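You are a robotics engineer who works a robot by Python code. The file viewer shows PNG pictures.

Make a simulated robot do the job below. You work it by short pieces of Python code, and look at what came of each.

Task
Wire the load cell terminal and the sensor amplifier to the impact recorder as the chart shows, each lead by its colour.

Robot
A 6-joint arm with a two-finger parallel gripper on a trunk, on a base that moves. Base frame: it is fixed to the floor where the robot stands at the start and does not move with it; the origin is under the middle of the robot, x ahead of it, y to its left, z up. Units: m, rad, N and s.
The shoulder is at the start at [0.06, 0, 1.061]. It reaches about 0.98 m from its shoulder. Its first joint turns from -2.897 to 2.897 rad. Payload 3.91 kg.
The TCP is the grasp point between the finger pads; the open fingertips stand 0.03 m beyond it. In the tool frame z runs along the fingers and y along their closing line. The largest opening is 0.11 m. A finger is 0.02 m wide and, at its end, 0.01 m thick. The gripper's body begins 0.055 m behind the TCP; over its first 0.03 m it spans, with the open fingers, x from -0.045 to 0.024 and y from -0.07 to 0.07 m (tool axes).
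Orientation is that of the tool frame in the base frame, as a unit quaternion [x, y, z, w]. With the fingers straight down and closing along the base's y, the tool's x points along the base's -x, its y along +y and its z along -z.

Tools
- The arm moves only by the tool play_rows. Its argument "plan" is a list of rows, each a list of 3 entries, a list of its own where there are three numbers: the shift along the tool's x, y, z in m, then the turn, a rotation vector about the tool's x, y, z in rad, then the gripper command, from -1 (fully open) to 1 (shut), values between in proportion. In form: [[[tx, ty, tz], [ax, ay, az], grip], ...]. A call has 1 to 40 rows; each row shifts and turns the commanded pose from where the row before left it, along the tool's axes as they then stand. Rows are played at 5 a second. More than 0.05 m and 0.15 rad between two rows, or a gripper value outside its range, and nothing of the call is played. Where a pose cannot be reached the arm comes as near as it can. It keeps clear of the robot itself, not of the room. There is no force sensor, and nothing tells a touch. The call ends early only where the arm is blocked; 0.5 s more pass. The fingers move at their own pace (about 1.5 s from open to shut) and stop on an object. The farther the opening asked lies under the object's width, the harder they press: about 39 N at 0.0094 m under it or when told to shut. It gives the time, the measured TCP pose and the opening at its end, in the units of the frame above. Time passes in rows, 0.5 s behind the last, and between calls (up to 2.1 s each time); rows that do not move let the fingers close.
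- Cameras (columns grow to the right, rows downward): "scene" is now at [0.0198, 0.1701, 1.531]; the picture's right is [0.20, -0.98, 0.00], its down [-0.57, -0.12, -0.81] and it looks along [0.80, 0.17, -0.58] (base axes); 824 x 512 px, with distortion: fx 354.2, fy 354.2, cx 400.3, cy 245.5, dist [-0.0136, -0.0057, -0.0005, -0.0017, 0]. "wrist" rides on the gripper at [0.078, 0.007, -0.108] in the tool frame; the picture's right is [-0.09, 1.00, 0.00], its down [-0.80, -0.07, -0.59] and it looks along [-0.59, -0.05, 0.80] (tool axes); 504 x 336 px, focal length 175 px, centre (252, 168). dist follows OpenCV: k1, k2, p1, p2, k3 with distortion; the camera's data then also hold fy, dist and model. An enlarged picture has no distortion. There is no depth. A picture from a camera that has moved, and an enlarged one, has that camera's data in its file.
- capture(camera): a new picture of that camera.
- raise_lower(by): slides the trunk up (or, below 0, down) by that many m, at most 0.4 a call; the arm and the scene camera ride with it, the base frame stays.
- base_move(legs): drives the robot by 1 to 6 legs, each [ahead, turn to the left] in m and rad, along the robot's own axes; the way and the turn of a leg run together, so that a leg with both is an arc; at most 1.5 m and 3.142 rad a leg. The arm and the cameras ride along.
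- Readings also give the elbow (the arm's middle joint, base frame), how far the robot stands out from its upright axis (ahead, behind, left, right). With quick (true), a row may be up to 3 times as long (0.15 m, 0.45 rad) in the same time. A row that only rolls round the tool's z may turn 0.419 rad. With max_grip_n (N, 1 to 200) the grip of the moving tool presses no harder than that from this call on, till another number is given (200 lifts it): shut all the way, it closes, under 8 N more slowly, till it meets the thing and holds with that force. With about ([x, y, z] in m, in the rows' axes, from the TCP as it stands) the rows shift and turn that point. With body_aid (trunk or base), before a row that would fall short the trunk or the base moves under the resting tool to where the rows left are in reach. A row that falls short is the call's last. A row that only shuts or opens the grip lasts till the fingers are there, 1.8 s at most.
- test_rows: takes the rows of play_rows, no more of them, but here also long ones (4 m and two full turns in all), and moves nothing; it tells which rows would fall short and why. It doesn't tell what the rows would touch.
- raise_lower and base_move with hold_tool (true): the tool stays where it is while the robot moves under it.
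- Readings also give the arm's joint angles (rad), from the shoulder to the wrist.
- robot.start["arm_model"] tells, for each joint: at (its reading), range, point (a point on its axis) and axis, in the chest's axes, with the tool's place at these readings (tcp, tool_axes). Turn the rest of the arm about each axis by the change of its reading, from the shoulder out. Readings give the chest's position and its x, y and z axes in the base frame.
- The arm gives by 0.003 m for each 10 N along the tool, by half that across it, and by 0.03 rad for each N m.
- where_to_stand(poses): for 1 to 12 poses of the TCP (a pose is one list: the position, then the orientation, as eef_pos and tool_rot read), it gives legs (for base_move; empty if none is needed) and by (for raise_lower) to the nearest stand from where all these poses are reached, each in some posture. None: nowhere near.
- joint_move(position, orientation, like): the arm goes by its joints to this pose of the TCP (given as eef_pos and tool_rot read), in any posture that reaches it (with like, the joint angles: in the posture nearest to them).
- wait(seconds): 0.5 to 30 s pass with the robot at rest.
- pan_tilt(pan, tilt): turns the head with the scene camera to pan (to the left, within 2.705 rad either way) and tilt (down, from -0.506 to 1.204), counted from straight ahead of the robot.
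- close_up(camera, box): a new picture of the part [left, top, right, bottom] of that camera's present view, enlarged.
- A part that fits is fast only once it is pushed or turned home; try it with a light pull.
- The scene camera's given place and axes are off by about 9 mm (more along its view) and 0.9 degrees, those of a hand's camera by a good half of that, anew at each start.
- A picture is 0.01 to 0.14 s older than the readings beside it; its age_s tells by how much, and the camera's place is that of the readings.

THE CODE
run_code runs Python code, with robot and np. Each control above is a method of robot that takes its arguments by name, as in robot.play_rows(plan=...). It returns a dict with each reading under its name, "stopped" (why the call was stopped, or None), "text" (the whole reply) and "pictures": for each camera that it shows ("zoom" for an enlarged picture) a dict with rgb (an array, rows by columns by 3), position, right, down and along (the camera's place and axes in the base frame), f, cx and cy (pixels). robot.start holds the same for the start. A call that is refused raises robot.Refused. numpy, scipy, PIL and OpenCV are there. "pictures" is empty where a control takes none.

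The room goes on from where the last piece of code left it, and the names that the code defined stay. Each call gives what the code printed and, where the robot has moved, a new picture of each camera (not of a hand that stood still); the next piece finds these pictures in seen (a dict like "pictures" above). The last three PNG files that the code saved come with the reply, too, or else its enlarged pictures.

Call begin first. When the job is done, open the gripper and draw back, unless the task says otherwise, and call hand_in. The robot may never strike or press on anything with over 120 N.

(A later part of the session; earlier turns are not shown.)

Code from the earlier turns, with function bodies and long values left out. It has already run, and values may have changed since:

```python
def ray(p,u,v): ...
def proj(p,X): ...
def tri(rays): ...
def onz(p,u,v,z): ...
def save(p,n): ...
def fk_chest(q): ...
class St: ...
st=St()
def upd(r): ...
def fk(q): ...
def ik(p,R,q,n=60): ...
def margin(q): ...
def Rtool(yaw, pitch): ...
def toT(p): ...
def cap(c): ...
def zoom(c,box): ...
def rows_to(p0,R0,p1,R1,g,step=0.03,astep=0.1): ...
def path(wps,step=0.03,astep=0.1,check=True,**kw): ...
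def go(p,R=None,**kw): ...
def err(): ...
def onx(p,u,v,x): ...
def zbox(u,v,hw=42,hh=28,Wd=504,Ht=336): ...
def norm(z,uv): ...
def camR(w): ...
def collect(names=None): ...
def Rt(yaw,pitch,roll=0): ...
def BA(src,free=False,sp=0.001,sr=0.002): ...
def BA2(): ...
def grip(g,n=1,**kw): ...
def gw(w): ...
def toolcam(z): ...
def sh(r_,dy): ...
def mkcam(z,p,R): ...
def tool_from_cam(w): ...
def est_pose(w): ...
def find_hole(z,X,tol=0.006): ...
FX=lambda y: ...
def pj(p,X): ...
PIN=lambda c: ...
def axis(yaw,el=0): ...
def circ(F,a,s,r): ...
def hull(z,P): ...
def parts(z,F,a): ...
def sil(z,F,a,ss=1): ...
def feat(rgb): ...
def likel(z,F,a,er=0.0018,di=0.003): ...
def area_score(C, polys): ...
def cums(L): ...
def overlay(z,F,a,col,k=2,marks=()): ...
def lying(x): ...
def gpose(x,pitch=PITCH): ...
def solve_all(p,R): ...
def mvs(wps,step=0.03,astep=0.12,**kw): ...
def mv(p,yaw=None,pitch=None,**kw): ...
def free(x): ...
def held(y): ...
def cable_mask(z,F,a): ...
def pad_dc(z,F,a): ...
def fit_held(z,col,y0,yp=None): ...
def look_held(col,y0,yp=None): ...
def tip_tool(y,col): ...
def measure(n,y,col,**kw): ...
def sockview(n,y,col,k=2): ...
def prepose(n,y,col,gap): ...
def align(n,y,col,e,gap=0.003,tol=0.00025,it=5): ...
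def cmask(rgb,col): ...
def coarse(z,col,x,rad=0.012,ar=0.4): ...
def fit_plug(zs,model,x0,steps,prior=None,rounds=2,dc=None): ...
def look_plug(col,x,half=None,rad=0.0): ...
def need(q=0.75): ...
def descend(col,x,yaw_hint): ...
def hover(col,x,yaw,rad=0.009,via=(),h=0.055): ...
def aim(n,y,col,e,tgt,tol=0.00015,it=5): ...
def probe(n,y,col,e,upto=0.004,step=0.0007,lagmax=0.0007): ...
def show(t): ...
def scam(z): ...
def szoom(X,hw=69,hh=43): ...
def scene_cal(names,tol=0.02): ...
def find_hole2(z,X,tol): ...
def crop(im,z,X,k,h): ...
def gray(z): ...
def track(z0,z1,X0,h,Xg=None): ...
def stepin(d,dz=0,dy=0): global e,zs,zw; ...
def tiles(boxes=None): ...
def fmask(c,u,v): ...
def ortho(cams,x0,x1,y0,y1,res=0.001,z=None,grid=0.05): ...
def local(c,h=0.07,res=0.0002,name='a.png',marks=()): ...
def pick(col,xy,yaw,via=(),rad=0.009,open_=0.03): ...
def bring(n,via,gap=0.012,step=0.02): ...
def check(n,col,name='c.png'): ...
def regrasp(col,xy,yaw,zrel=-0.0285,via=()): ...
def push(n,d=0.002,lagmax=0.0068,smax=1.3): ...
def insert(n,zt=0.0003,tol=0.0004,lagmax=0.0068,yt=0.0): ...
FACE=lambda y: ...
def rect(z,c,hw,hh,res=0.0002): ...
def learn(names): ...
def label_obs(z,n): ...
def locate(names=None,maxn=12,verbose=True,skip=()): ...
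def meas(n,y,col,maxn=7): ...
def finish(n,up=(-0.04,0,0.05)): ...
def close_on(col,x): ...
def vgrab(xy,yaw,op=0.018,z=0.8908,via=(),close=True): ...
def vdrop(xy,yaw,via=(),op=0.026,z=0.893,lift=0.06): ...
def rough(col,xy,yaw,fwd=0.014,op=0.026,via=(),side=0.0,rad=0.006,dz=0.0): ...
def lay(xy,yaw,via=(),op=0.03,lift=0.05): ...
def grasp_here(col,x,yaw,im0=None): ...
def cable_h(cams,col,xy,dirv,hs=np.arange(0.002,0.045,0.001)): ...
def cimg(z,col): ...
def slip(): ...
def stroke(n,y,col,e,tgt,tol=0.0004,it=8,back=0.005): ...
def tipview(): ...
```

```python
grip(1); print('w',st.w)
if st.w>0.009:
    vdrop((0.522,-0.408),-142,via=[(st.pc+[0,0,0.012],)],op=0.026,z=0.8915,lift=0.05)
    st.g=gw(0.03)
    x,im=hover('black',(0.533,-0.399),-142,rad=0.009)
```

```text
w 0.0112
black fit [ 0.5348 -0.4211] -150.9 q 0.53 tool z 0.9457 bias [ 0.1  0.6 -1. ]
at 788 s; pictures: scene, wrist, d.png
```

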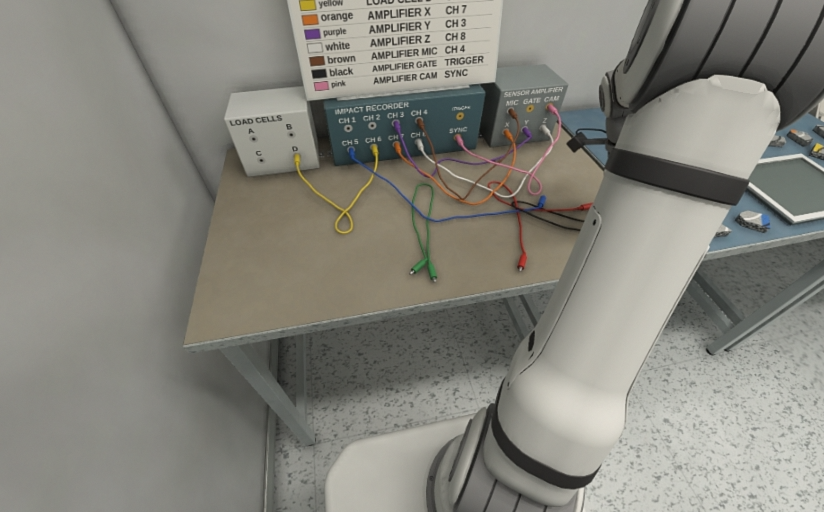

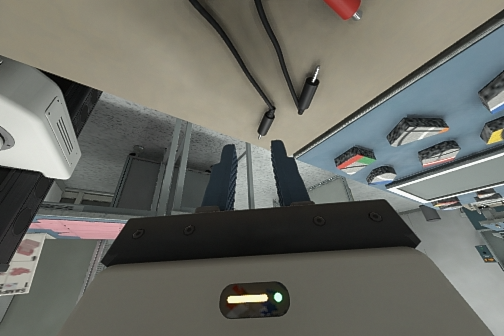

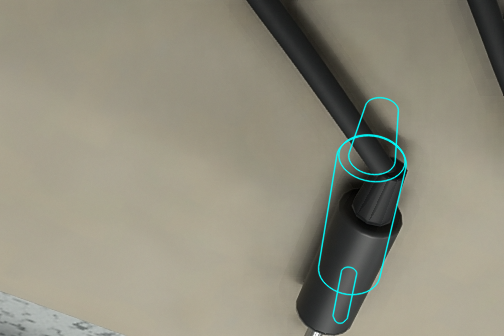

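```python
print(solve_all(gpose(np.array([0.52,-0.425,np.radians(-168)]))[0],Rtool(-168,65)) is not None)
x,im=hover('black',(0.521,-0.426),-166,rad=0.006)
```

```text
True
black fit [ 0.524  -0.4272] -162.0 q 0.91 tool z 0.9454 bias [-0.2 -1.2 -1.3]
at 790 s; pictures: scene, wrist, d.png
```

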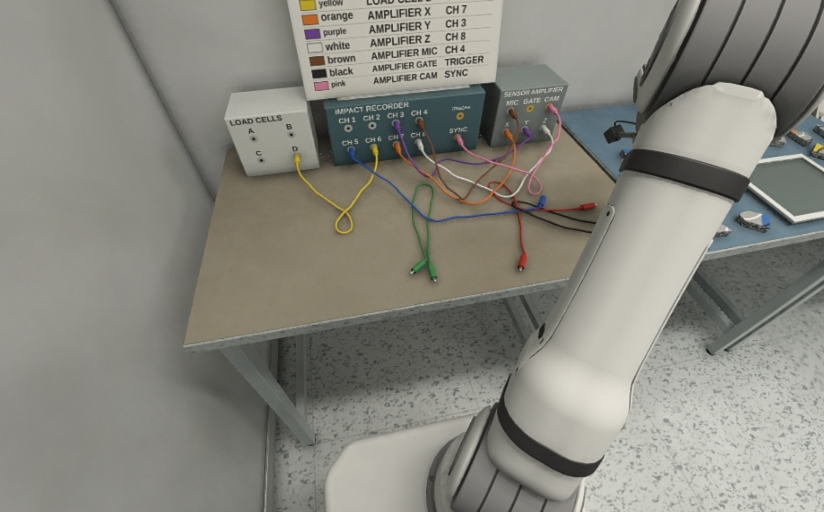

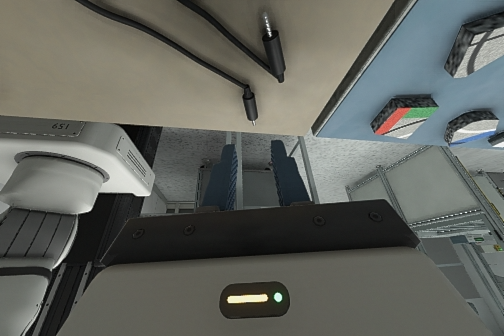

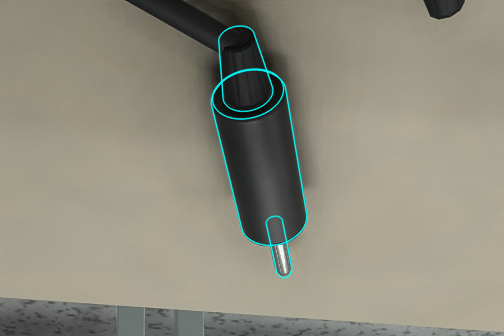

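```python
grasp_here('black',x,-162)
print(*err())
```

```text
black fit [ 0.5252 -0.4266] -161.8 q 0.89 tool z 0.9073 bias [ 0.6 -1.4 -1.7]
black fit [ 0.5247 -0.4269] -161.9 q 0.81 tool z 0.8916 bias [ 0.7 -1.8 -1.4]
before closing [ 26.68   0.19 -27.78] dyaw -0.0
w 0.0107
held fit [ 26.79   0.7  -27.15] [1.8 0.3] 0.8
p [ 0.5351 -0.4211  0.8912] dp(mm) [ 0.1  0.2 -1.8] dR(mrad) [ 2.1 -1.  -2.5] w 0.0107 q [ 0.733  0.531  0.     1.681 -0.403  1.19   2.297] cz 0.9419
at 793 s; pictures: scene, wrist, d.png
```

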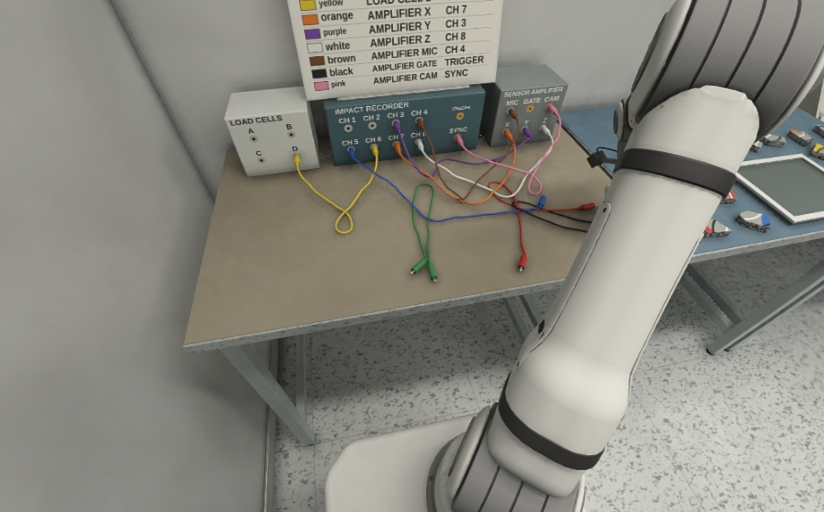

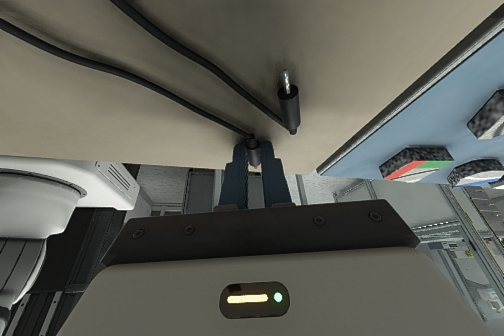

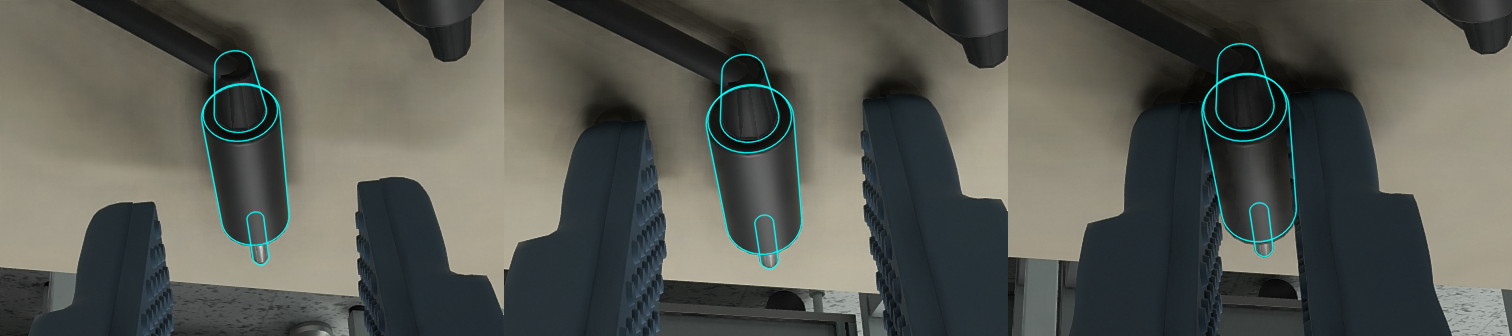

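```python
mvs([(st.pc+[0.005,0.01,0.04],),([0.56,-0.33,1.01],-130),([0.63,-0.22,1.06],-70),([0.74,-0.18,1.04],0)],step=0.025)
save(zoom('wrist',[100,0,404,203]),'a.png')
bring('TRIG',[],gap=0.016)
```

```text
at TRIG e [-17.1    0.08   0.62] held fit [ 26.79   0.57 -27.61] [0.1 0.2] 0.9 w 0.0107
at 801 s; pictures: scene, wrist, a.png, s.png
```

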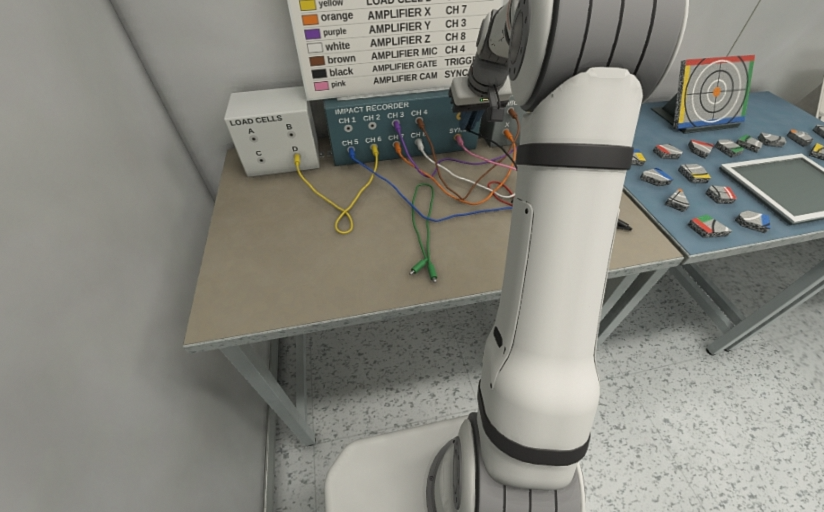

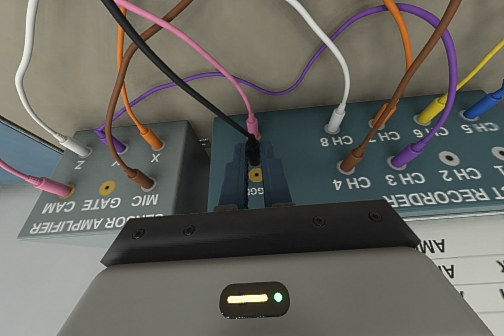

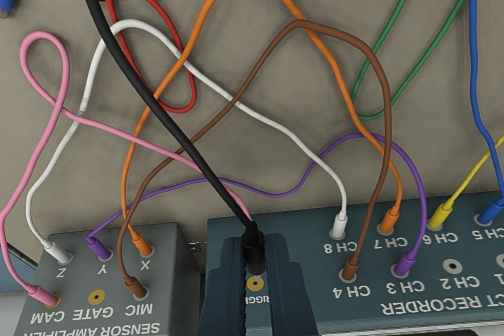

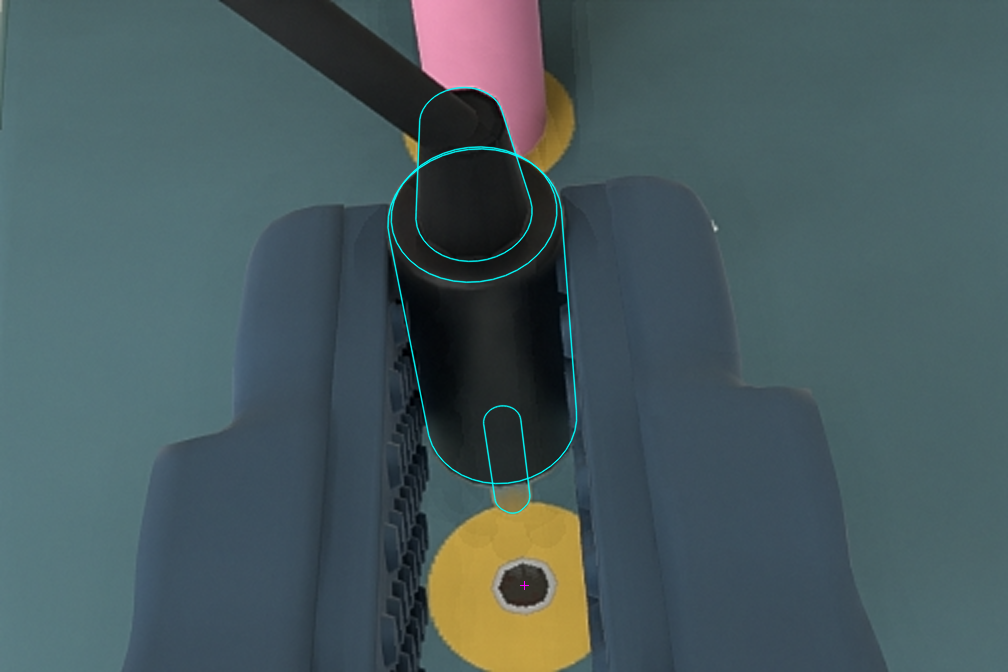

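```python
ok=insert('TRIG',zt=0.0001,tol=0.0003)
print(ok)
```

```text
stroke [-1.62  0.79 -0.06]
   stroke [-2.36 -0.28 -0.94]
   stroke [-2.82  0.13 -0.27]
   stroke [-2.27 -0.03  0.29]
   e [1.51 0.12 0.11] lag 0.22 slip [-0.01 -0.05] 0.94
   e [2.81 0.14 0.15] lag 0.93 slip [-0.05 -0.04] 0.93
   e [4.31 0.12 0.18] lag 1.42 slip [-0.01 -0.02] 0.94
   e [6.87 0.11 0.18] lag 0.86 slip [-0.01 -0.03] 0.93
   e [7.45 0.12 0.18] lag 2.28 slip [ 0.   -0.03] 0.93
   e [8.72 0.03 0.19] lag 3.01 slip [-0.04 -0.08] 0.94
   e [9.58 0.07 0.19] lag 4.16 slip [-0.02 -0.07] 0.93
   e [12.1   0.07  0.19] lag 3.63 slip [-0.03 -0.08] 0.94
   e [13.62  0.08  0.19] lag 4.11 slip [-0.03 -0.09] 0.93
   e [13.61  0.01  0.2 ] lag 6.12 slip [-0.01 -0.13] 0.94
True
at 813 s; pictures: scene, wrist, s.png
```

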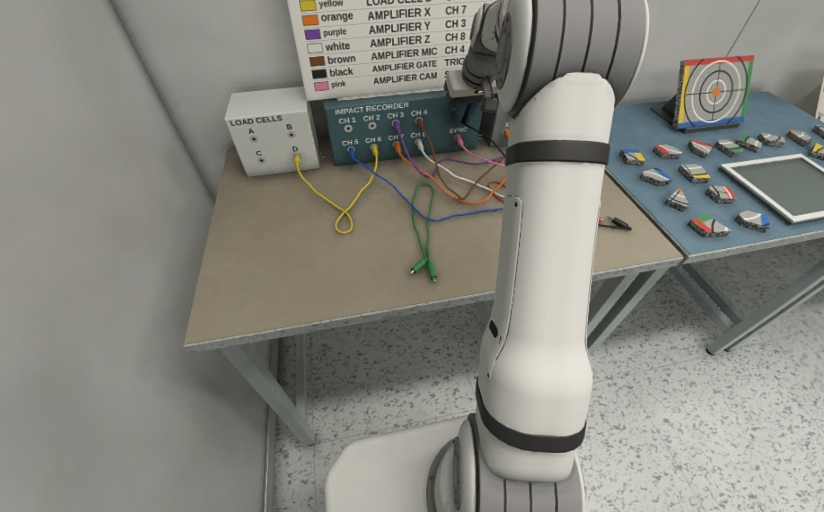

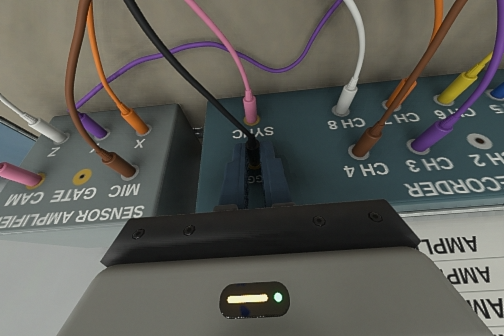

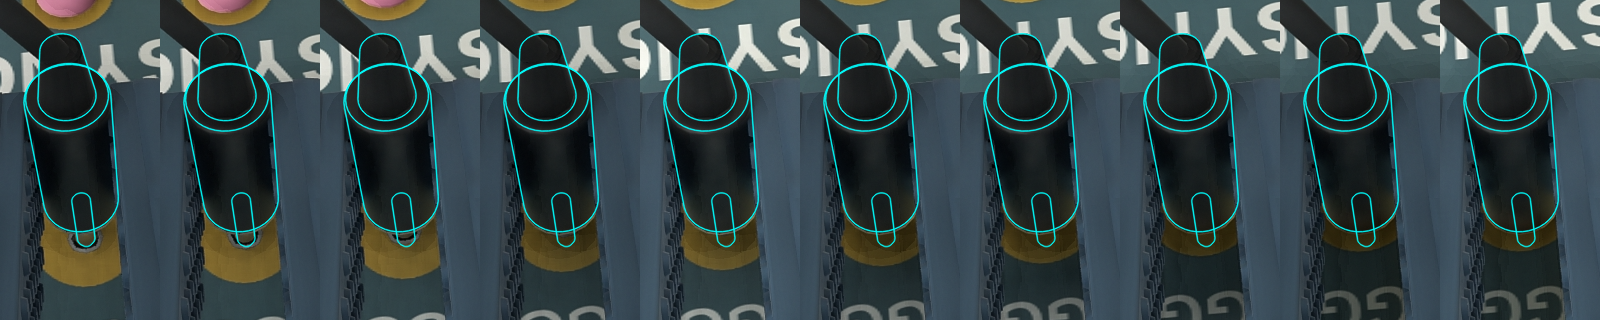

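```python
finish('TRIG')
st.g=-1
mvs([([0.76,-0.2,1.06],0,80),([0.70,-0.30,1.05],0,104)])
local([0.65,-0.30],h=0.2,res=0.0004,name='a.png')
local([0.66,-0.28],h=0.08,res=0.0002,name='b.png')
```

```text
pull moved [-0.05  0.06  0.08]
TRIG black seated fit: gap mm -0.06 tilt [ 0.6 -0.2] q 0.91
at 820 s; pictures: scene, wrist, c.png, a.png, b.png
```

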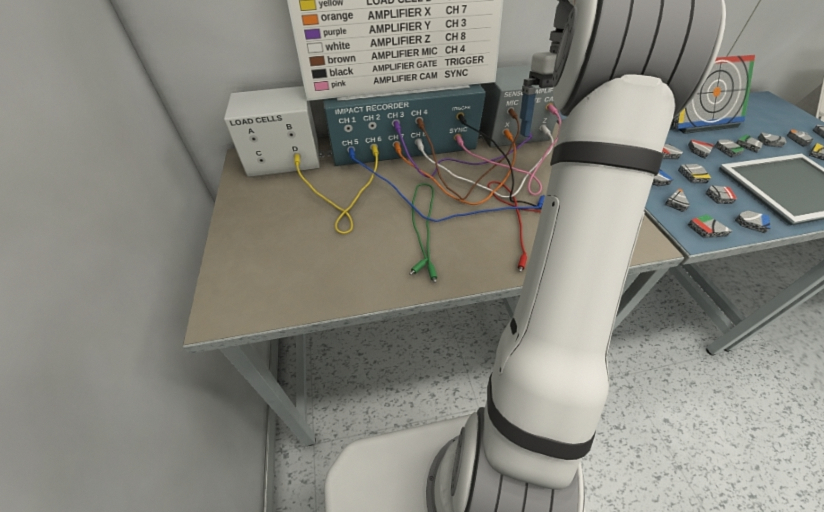

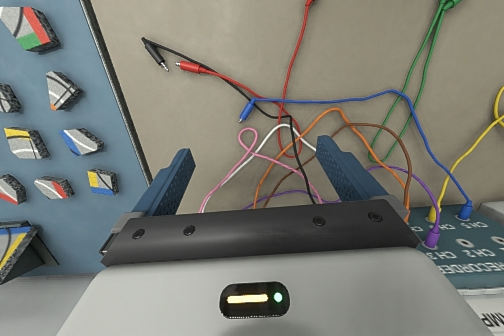

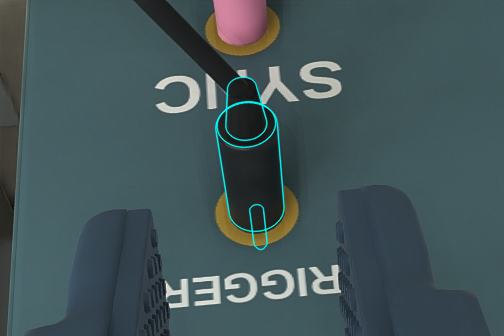

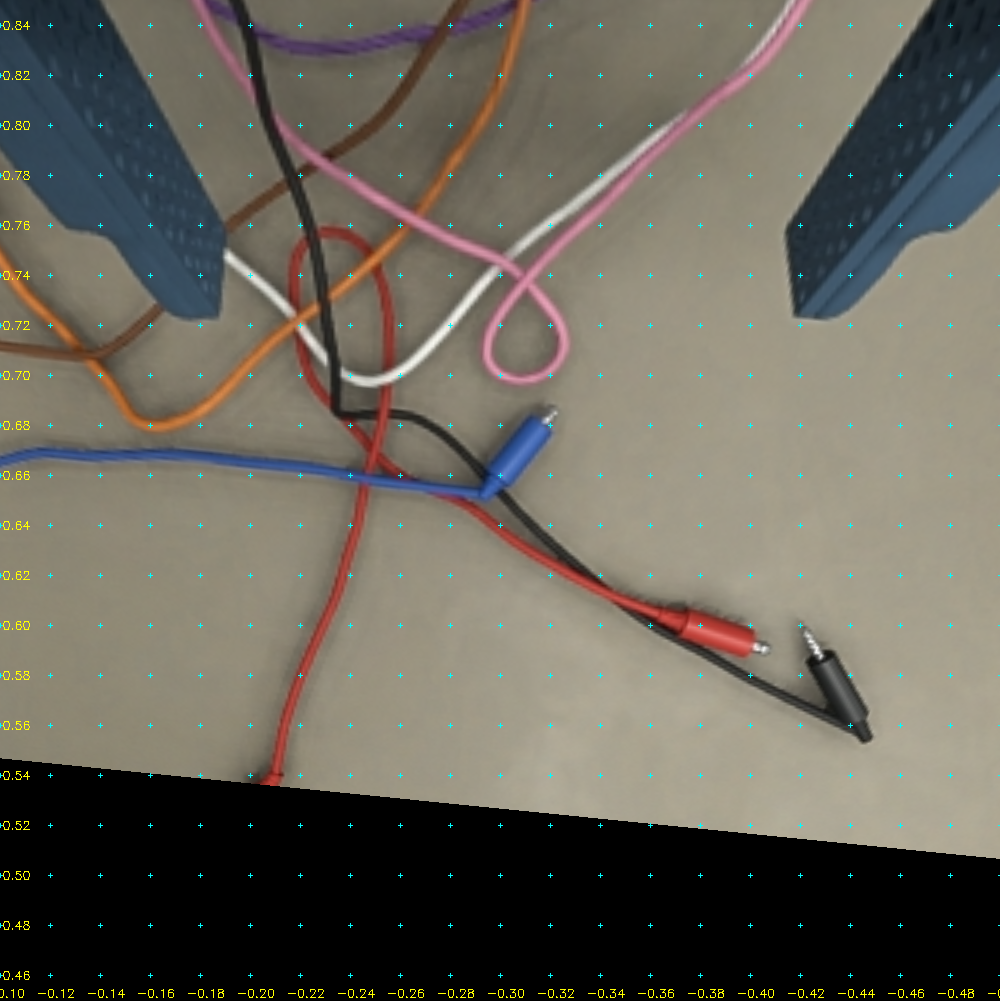

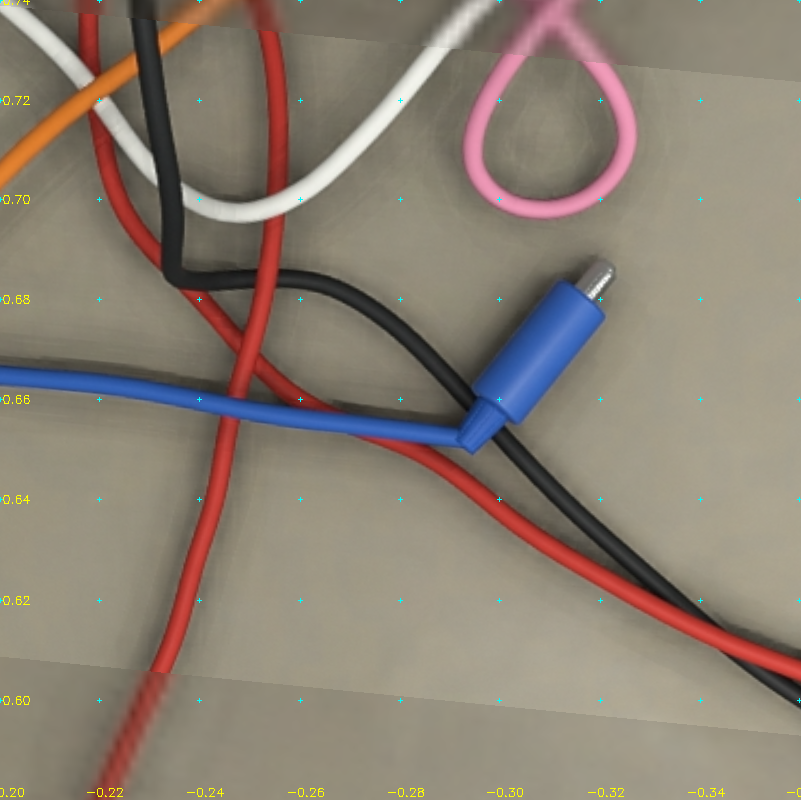

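```python
pick('blue',(0.669,-0.307),-38,via=[([0.66,-0.29,1.0],-30,75)],rad=0.005,open_=0.026)
print(*err())
```

```text
blue fit [ 0.6715 -0.3084] -38.7 q 0.92 tool z 0.9477 bias [0.9 0.9 1. ]
blue fit [ 0.6707 -0.3072] -39.3 q 0.86 tool z 0.9062 bias [ 0.4  0.5 -0.6]
blue fit [ 0.6696 -0.3066] -39.3 q 0.84 tool z 0.8909 bias [ 0.9  1.4 -0.5]
before closing [ 25.73  -0.98 -27.51] dyaw -0.2
w 0.0105
held fit [ 26.51   0.52 -27.79] [-1.8 -0.2] 0.88
p [ 0.6625 -0.2993  0.8904] dp(mm) [ 1.   1.8 -1.1] dR(mrad) [ 1.  -0.5  2.5] w 0.0105 q [ 0.515  0.312  0.     2.039 -0.197  0.365  0.34 ] cz 0.9419
at 826 s; pictures: scene, wrist, d.png
```

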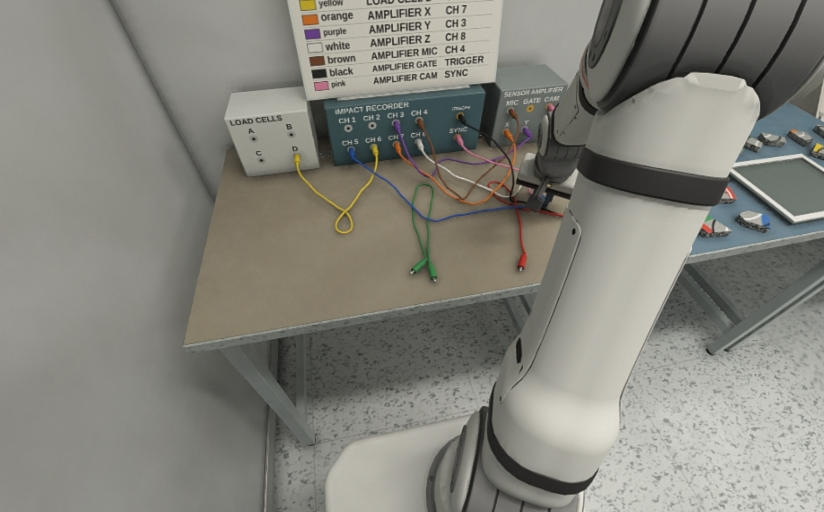

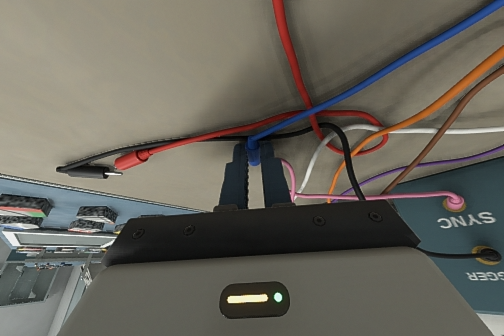

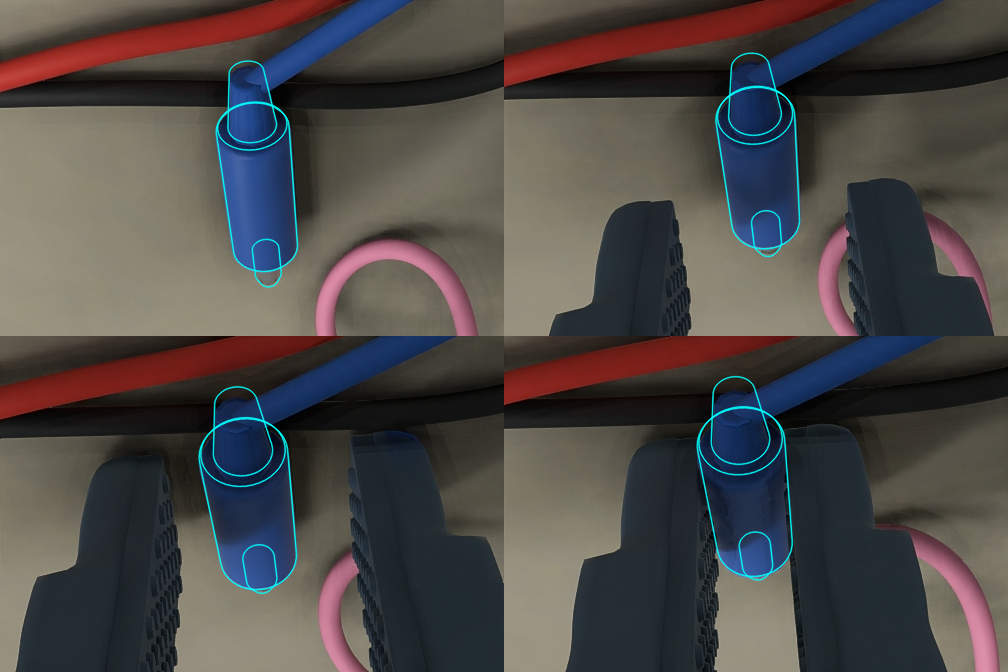

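```python
st.b=st.pe-st.pc
lay((0.595,-0.278),-90,via=[(st.pc+[0,0,0.025],)],op=0.026,lift=0.05)
x,im=hover('blue',(0.595,-0.289),-90,rad=0.012)
```

```text
blue fit [ 0.6013 -0.2911] -92.5 q 0.93 tool z 0.9464 bias [ 1.4 -0.3 -0.3]
at 831 s; pictures: scene, wrist, d.png
```

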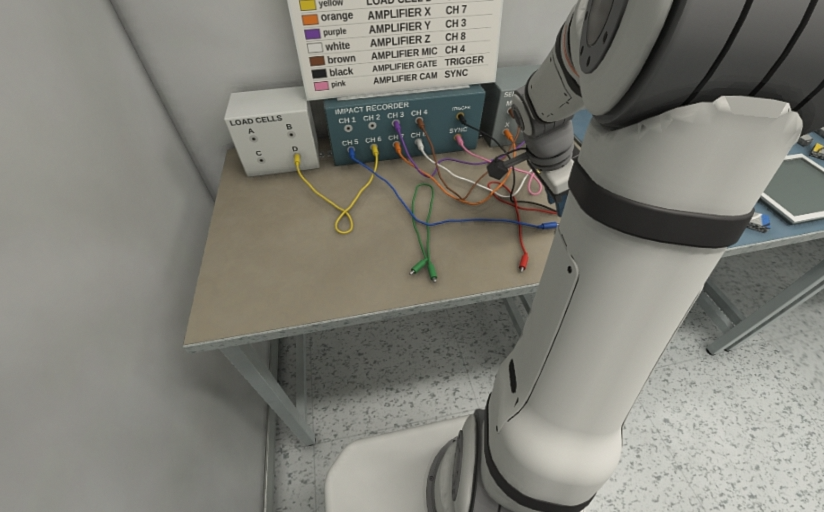

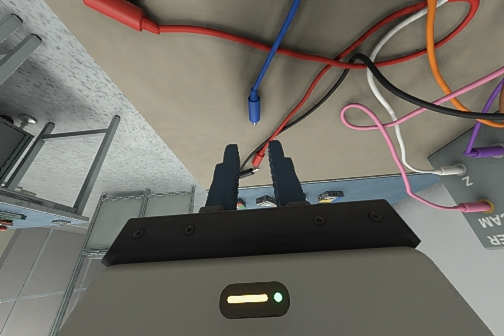

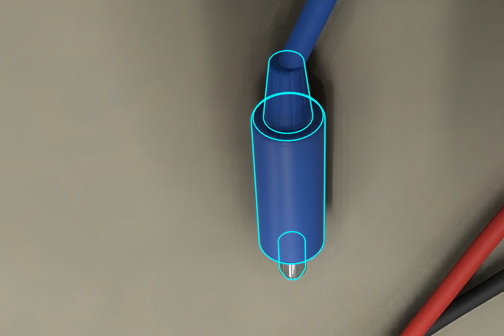

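```python
grasp_here('blue',x,-92)
mvs([(st.pc+[0,0.005,0.05],),([0.59,-0.18,1.0],-70),([0.60,0.0,1.03],-30),([0.68,0.16,1.03],0)],step=0.025)
bring('B',[([0.78,0.2,1.01],0)])
```

```text
blue fit [ 0.6006 -0.2903] -92.6 q 0.91 tool z 0.9071 bias [ 0.5  1.3 -0.9]
blue fit [ 0.6    -0.2899] -92.6 q 0.91 tool z 0.8917 bias [-0.1  1.1 -0.5]
before closing [ 25.44   0.22 -27.81] dyaw -0.1
w 0.011
held fit [ 25.2    0.56 -27.31] [ 1.3 -0.2] 0.93
at B e [-12.28   1.72  -0.13] held fit [ 25.09   0.52 -27.61] [ 0.2 -0.2] 0.94 w 0.011
at 842 s; pictures: scene, wrist, d.png, s.png
```

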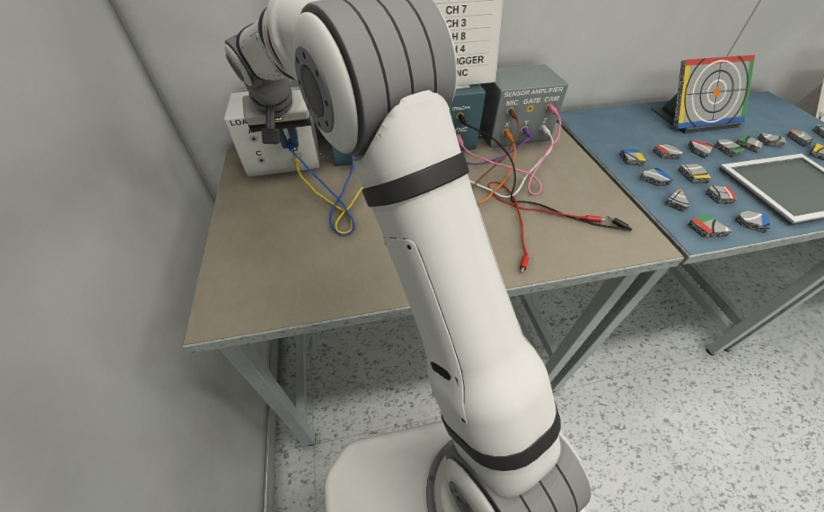

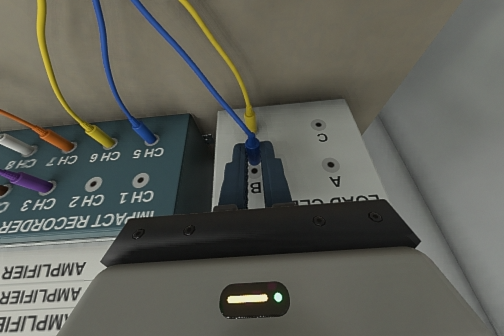

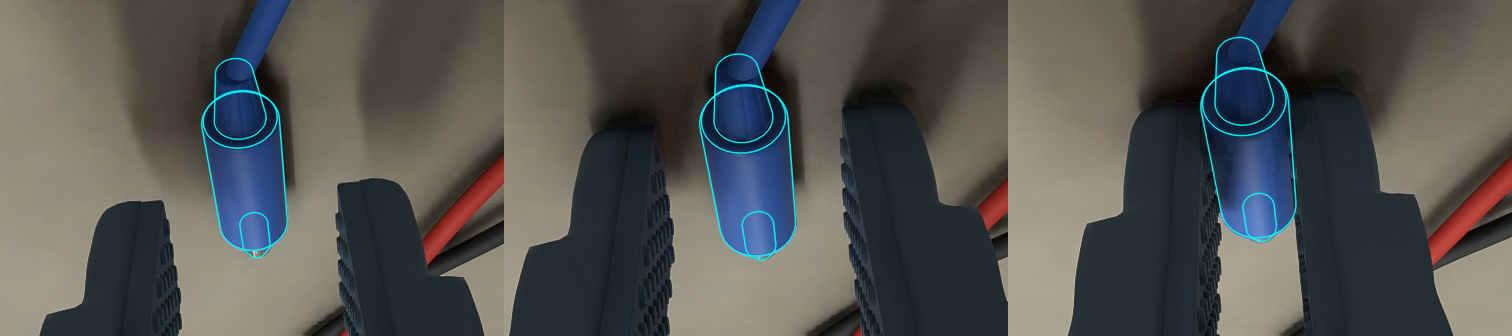

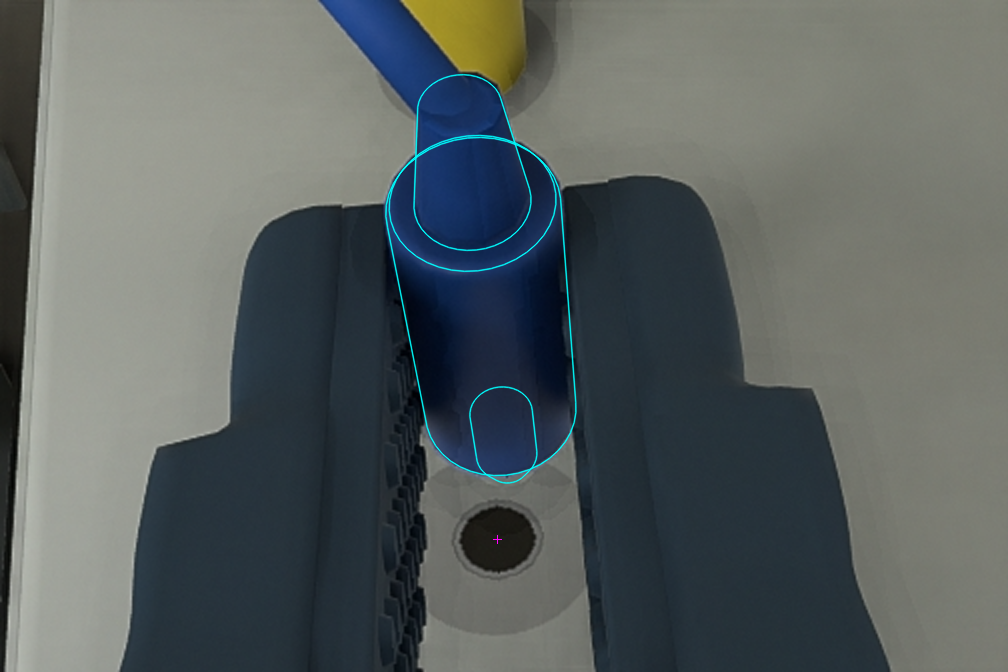

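```python
ok=insert('B',zt=0.0001)
print(ok)
if ok:
    finish('B')
    st.g=-1
    mvs([([0.76,0.15,1.06],0,80),([0.66,-0.02,1.03],0,104)])
    local([0.65,-0.02],h=0.17,res=0.0004,name='a.png')
```

```text
stroke [-2.18 -0.03  0.48]
   e [1.18 0.09 0.18] lag 0.64 slip [-0.02  0.03] 1.0
   e [2.34 0.14 0.15] lag 1.48 slip [-0.02  0.01] 1.0
   e [3.5  0.13 0.17] lag 2.32 slip [-0.02  0.01] 1.0
   e [4.59 0.16 0.14] lag 3.23 slip [-0.03  0.02] 1.0
   e [5.25 0.08 0.2 ] lag 4.57 slip [-0.03  0.03] 1.0
   e [8.06 0.07 0.17] lag 3.76 slip [-0.02  0.04] 1.0
   e [9.29 0.09 0.16] lag 4.53 slip [-0.02 -0.  ] 0.99
   e [9.3  0.07 0.14] lag 6.53 slip [-0.02  0.02] 0.99
True
pull moved [0.01 0.04 0.06]
B blue seated fit: gap mm -0.84 tilt [0.9 0.2] q 0.91
at 856 s; pictures: scene, wrist, s.png, c.png, a.png
```

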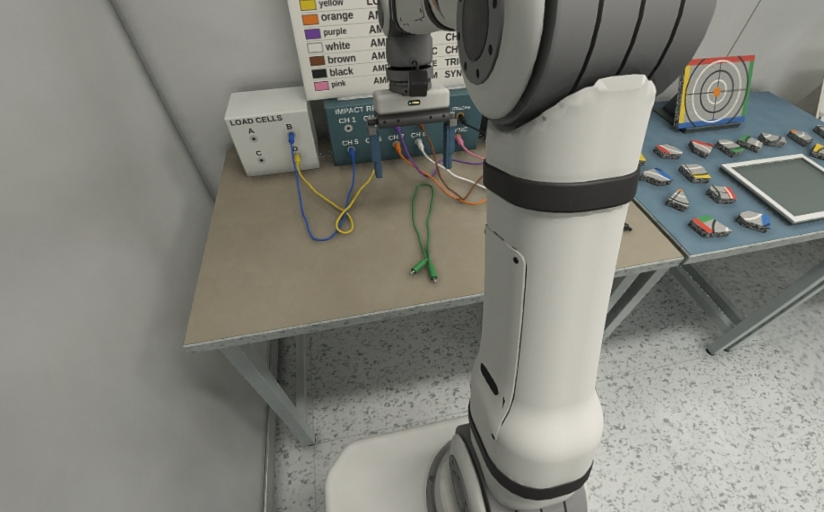

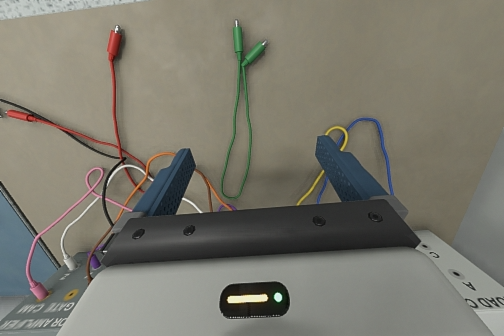

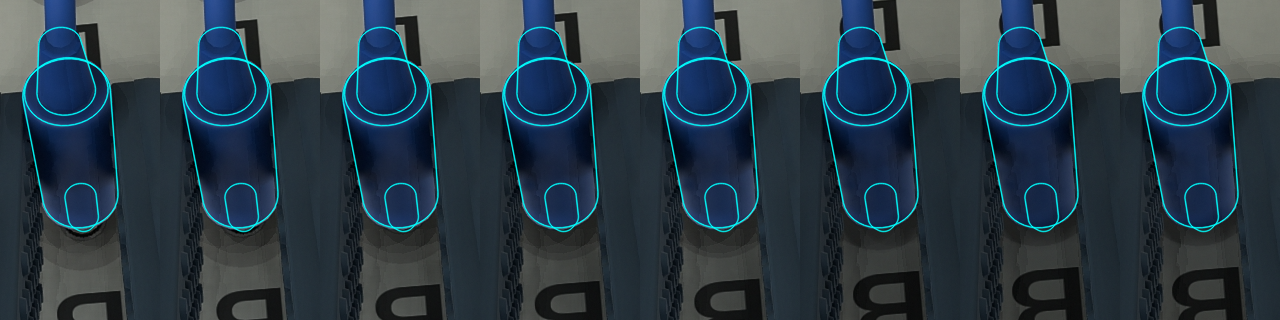

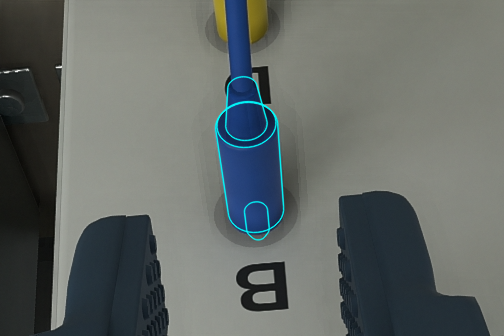

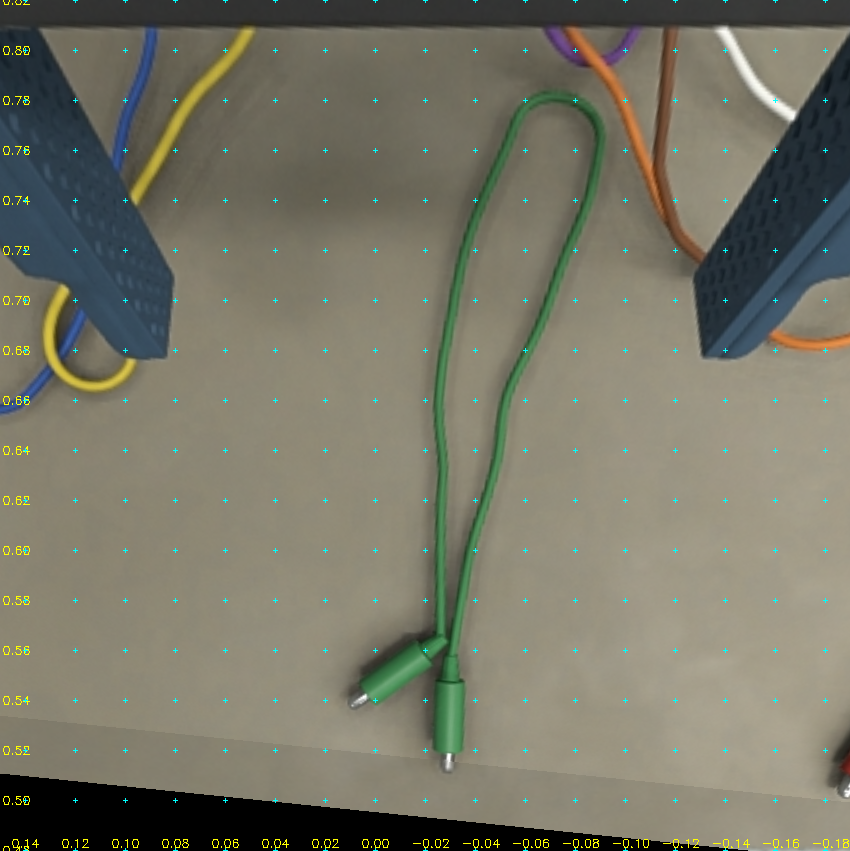

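```python
a=np.array([np.cos(np.radians(125)),np.sin(np.radians(125))])
xy=np.array([0.551,-0.008])+a*0.012
print(xy,solve_all(np.r_[xy,0.891],Rtool(125,90)) is not None)
vgrab(xy,125,op=0.022,z=0.8914,via=[([0.6,0.0,1.0],60,90)],close=False)
print(*err())
```

```text
[0.5441 0.0018] True
down at [0.5452 0.0034 0.891 ]
p [0.5452 0.0034 0.891 ] dp(mm) [ 0.5  1.6 -0.8] dR(mrad) [2.8 0.4 2.8] w 0.0224 q [-0.079  0.054  0.     2.33   0.002  0.756 -2.105] cz 0.9415
at 861 s; pictures: scene, wrist, d.png
```

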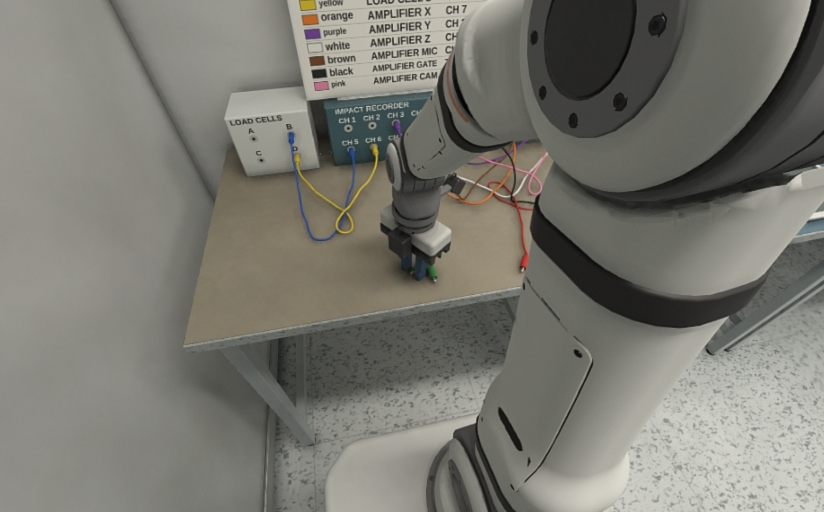

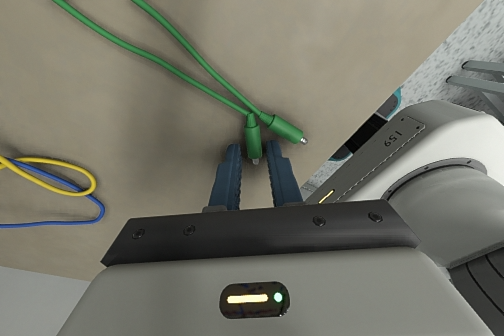

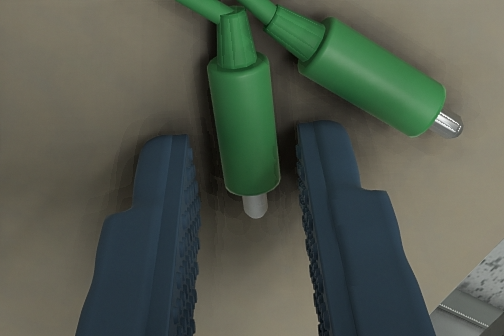

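```python
grip(1); print('w',st.w)
if st.w>0.009:
    vdrop((0.565,0.085),125,via=[(st.pc+[0,0,0.012],)],op=0.026,z=0.8915,lift=0.05)
    upd(robot.wait(seconds=0.7))
    st.g=gw(0.03)
    x,im=hover('green',(0.572,0.075),125,rad=0.015)
```

```text
w 0.0111
green fit [0.5725 0.0751] 124.9 q 0.9 tool z 0.9471 bias [0.2 1.  0.4]
at 868 s; pictures: scene, wrist, d.png
```

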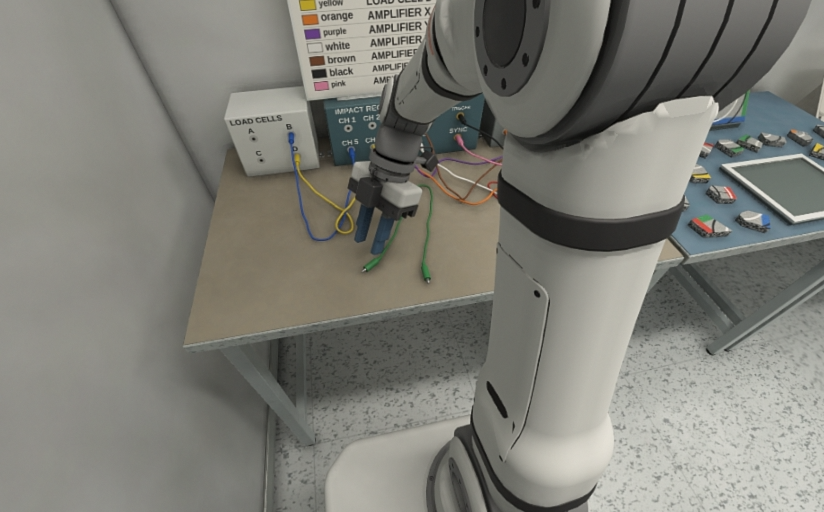

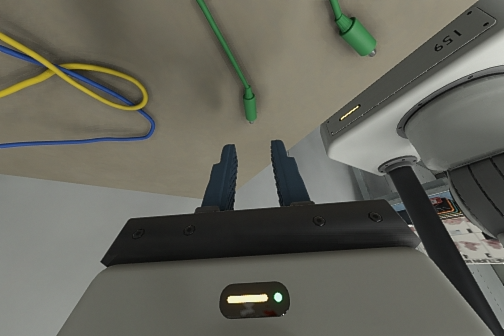

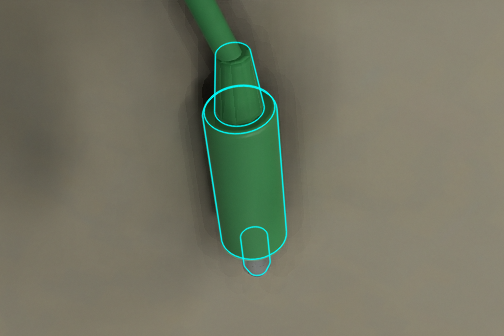

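```python
grasp_here('green',x,125)
mvs([(st.pc+[0,0,0.05],),([0.64,0.15,1.0],70),([0.72,0.25,1.0],15),([0.78,0.279,0.97],0)],step=0.025)
bring('C',[])
```

```text
green fit [0.5726 0.0746] 124.8 q 0.89 tool z 0.907 bias [-0.2  1.1 -0.3]
green fit [0.5738 0.0741] 124.9 q 0.91 tool z 0.8913 bias [ 0.3  0.3 -0.2]
before closing [ 26.23  -0.33 -27.63] dyaw -0.2
w 0.011
held fit [ 25.88   0.69 -27.23] [1.3 0.2] 0.92
at C e [-11.49   1.29   0.47] held fit [ 25.63   0.71 -27.26] [0.7 0.4] 0.91 w 0.011
at 878 s; pictures: scene, wrist, d.png, s.png
```

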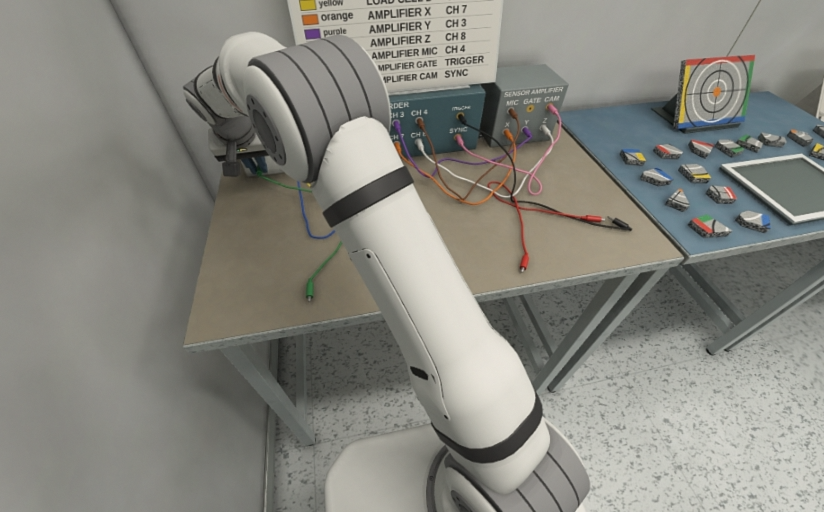

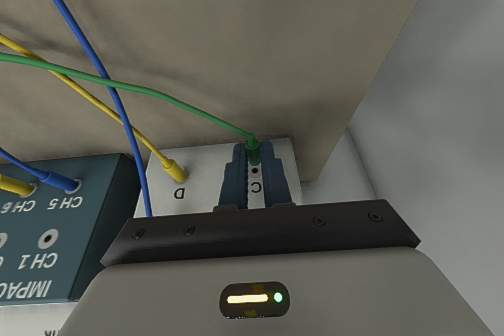

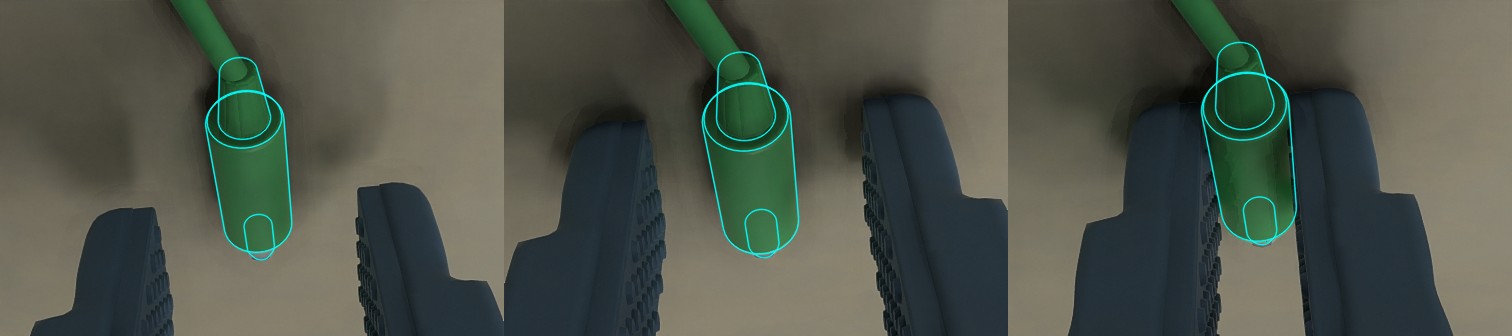

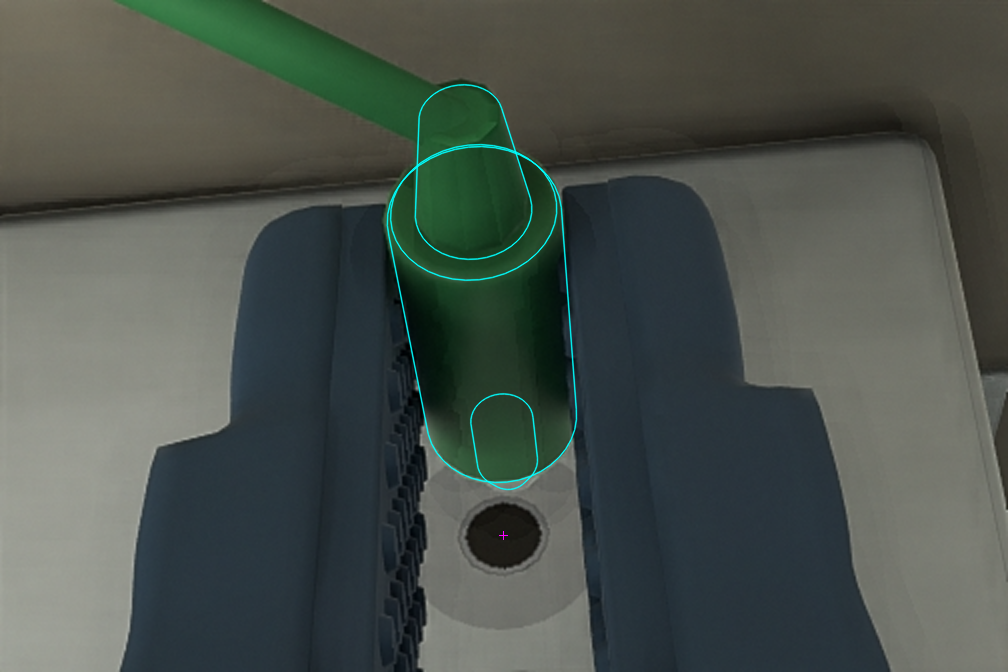

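```python
ok=insert('C',zt=0.0001)
print(ok)
if ok:
    finish('C')
    st.g=-1
    mvs([([0.76,0.24,1.06],0,80),([0.66,0.16,1.04],0,104)])
    local([0.65,0.16],h=0.18,res=0.0004,name='a.png')
```

```text
stroke [-3.01 -0.09  0.3 ]
   e [ 0.72 -0.12  0.15] lag 0.28 slip [ 0.01 -0.02] 1.0
   e [ 1.78 -0.09  0.17] lag 1.21 slip [ 0.   -0.01] 1.0
   e [ 2.55 -0.07  0.26] lag 2.45 slip [ 0.01 -0.04] 1.0
   e [3.47 0.1  0.38] lag 3.53 slip [ 0.01 -0.03] 1.0
   e [ 5.08 -0.05  0.14] lag 3.91 slip [ 0.02 -0.05] 1.0
   e [7.73 0.   0.31] lag 3.26 slip [ 0.   -0.07] 0.99
   e [9.19 0.02 0.2 ] lag 3.8 slip [ 0.01 -0.09] 0.99
   e [9.17 0.04 0.22] lag 5.82 slip [ 0.02 -0.1 ] 0.99
True
pull moved [ 0.11 -0.08 -0.02]
C green seated fit: gap mm -0.91 tilt [1.1 0.2] q 0.92
at 891 s; pictures: scene, wrist, s.png, c.png, a.png
```

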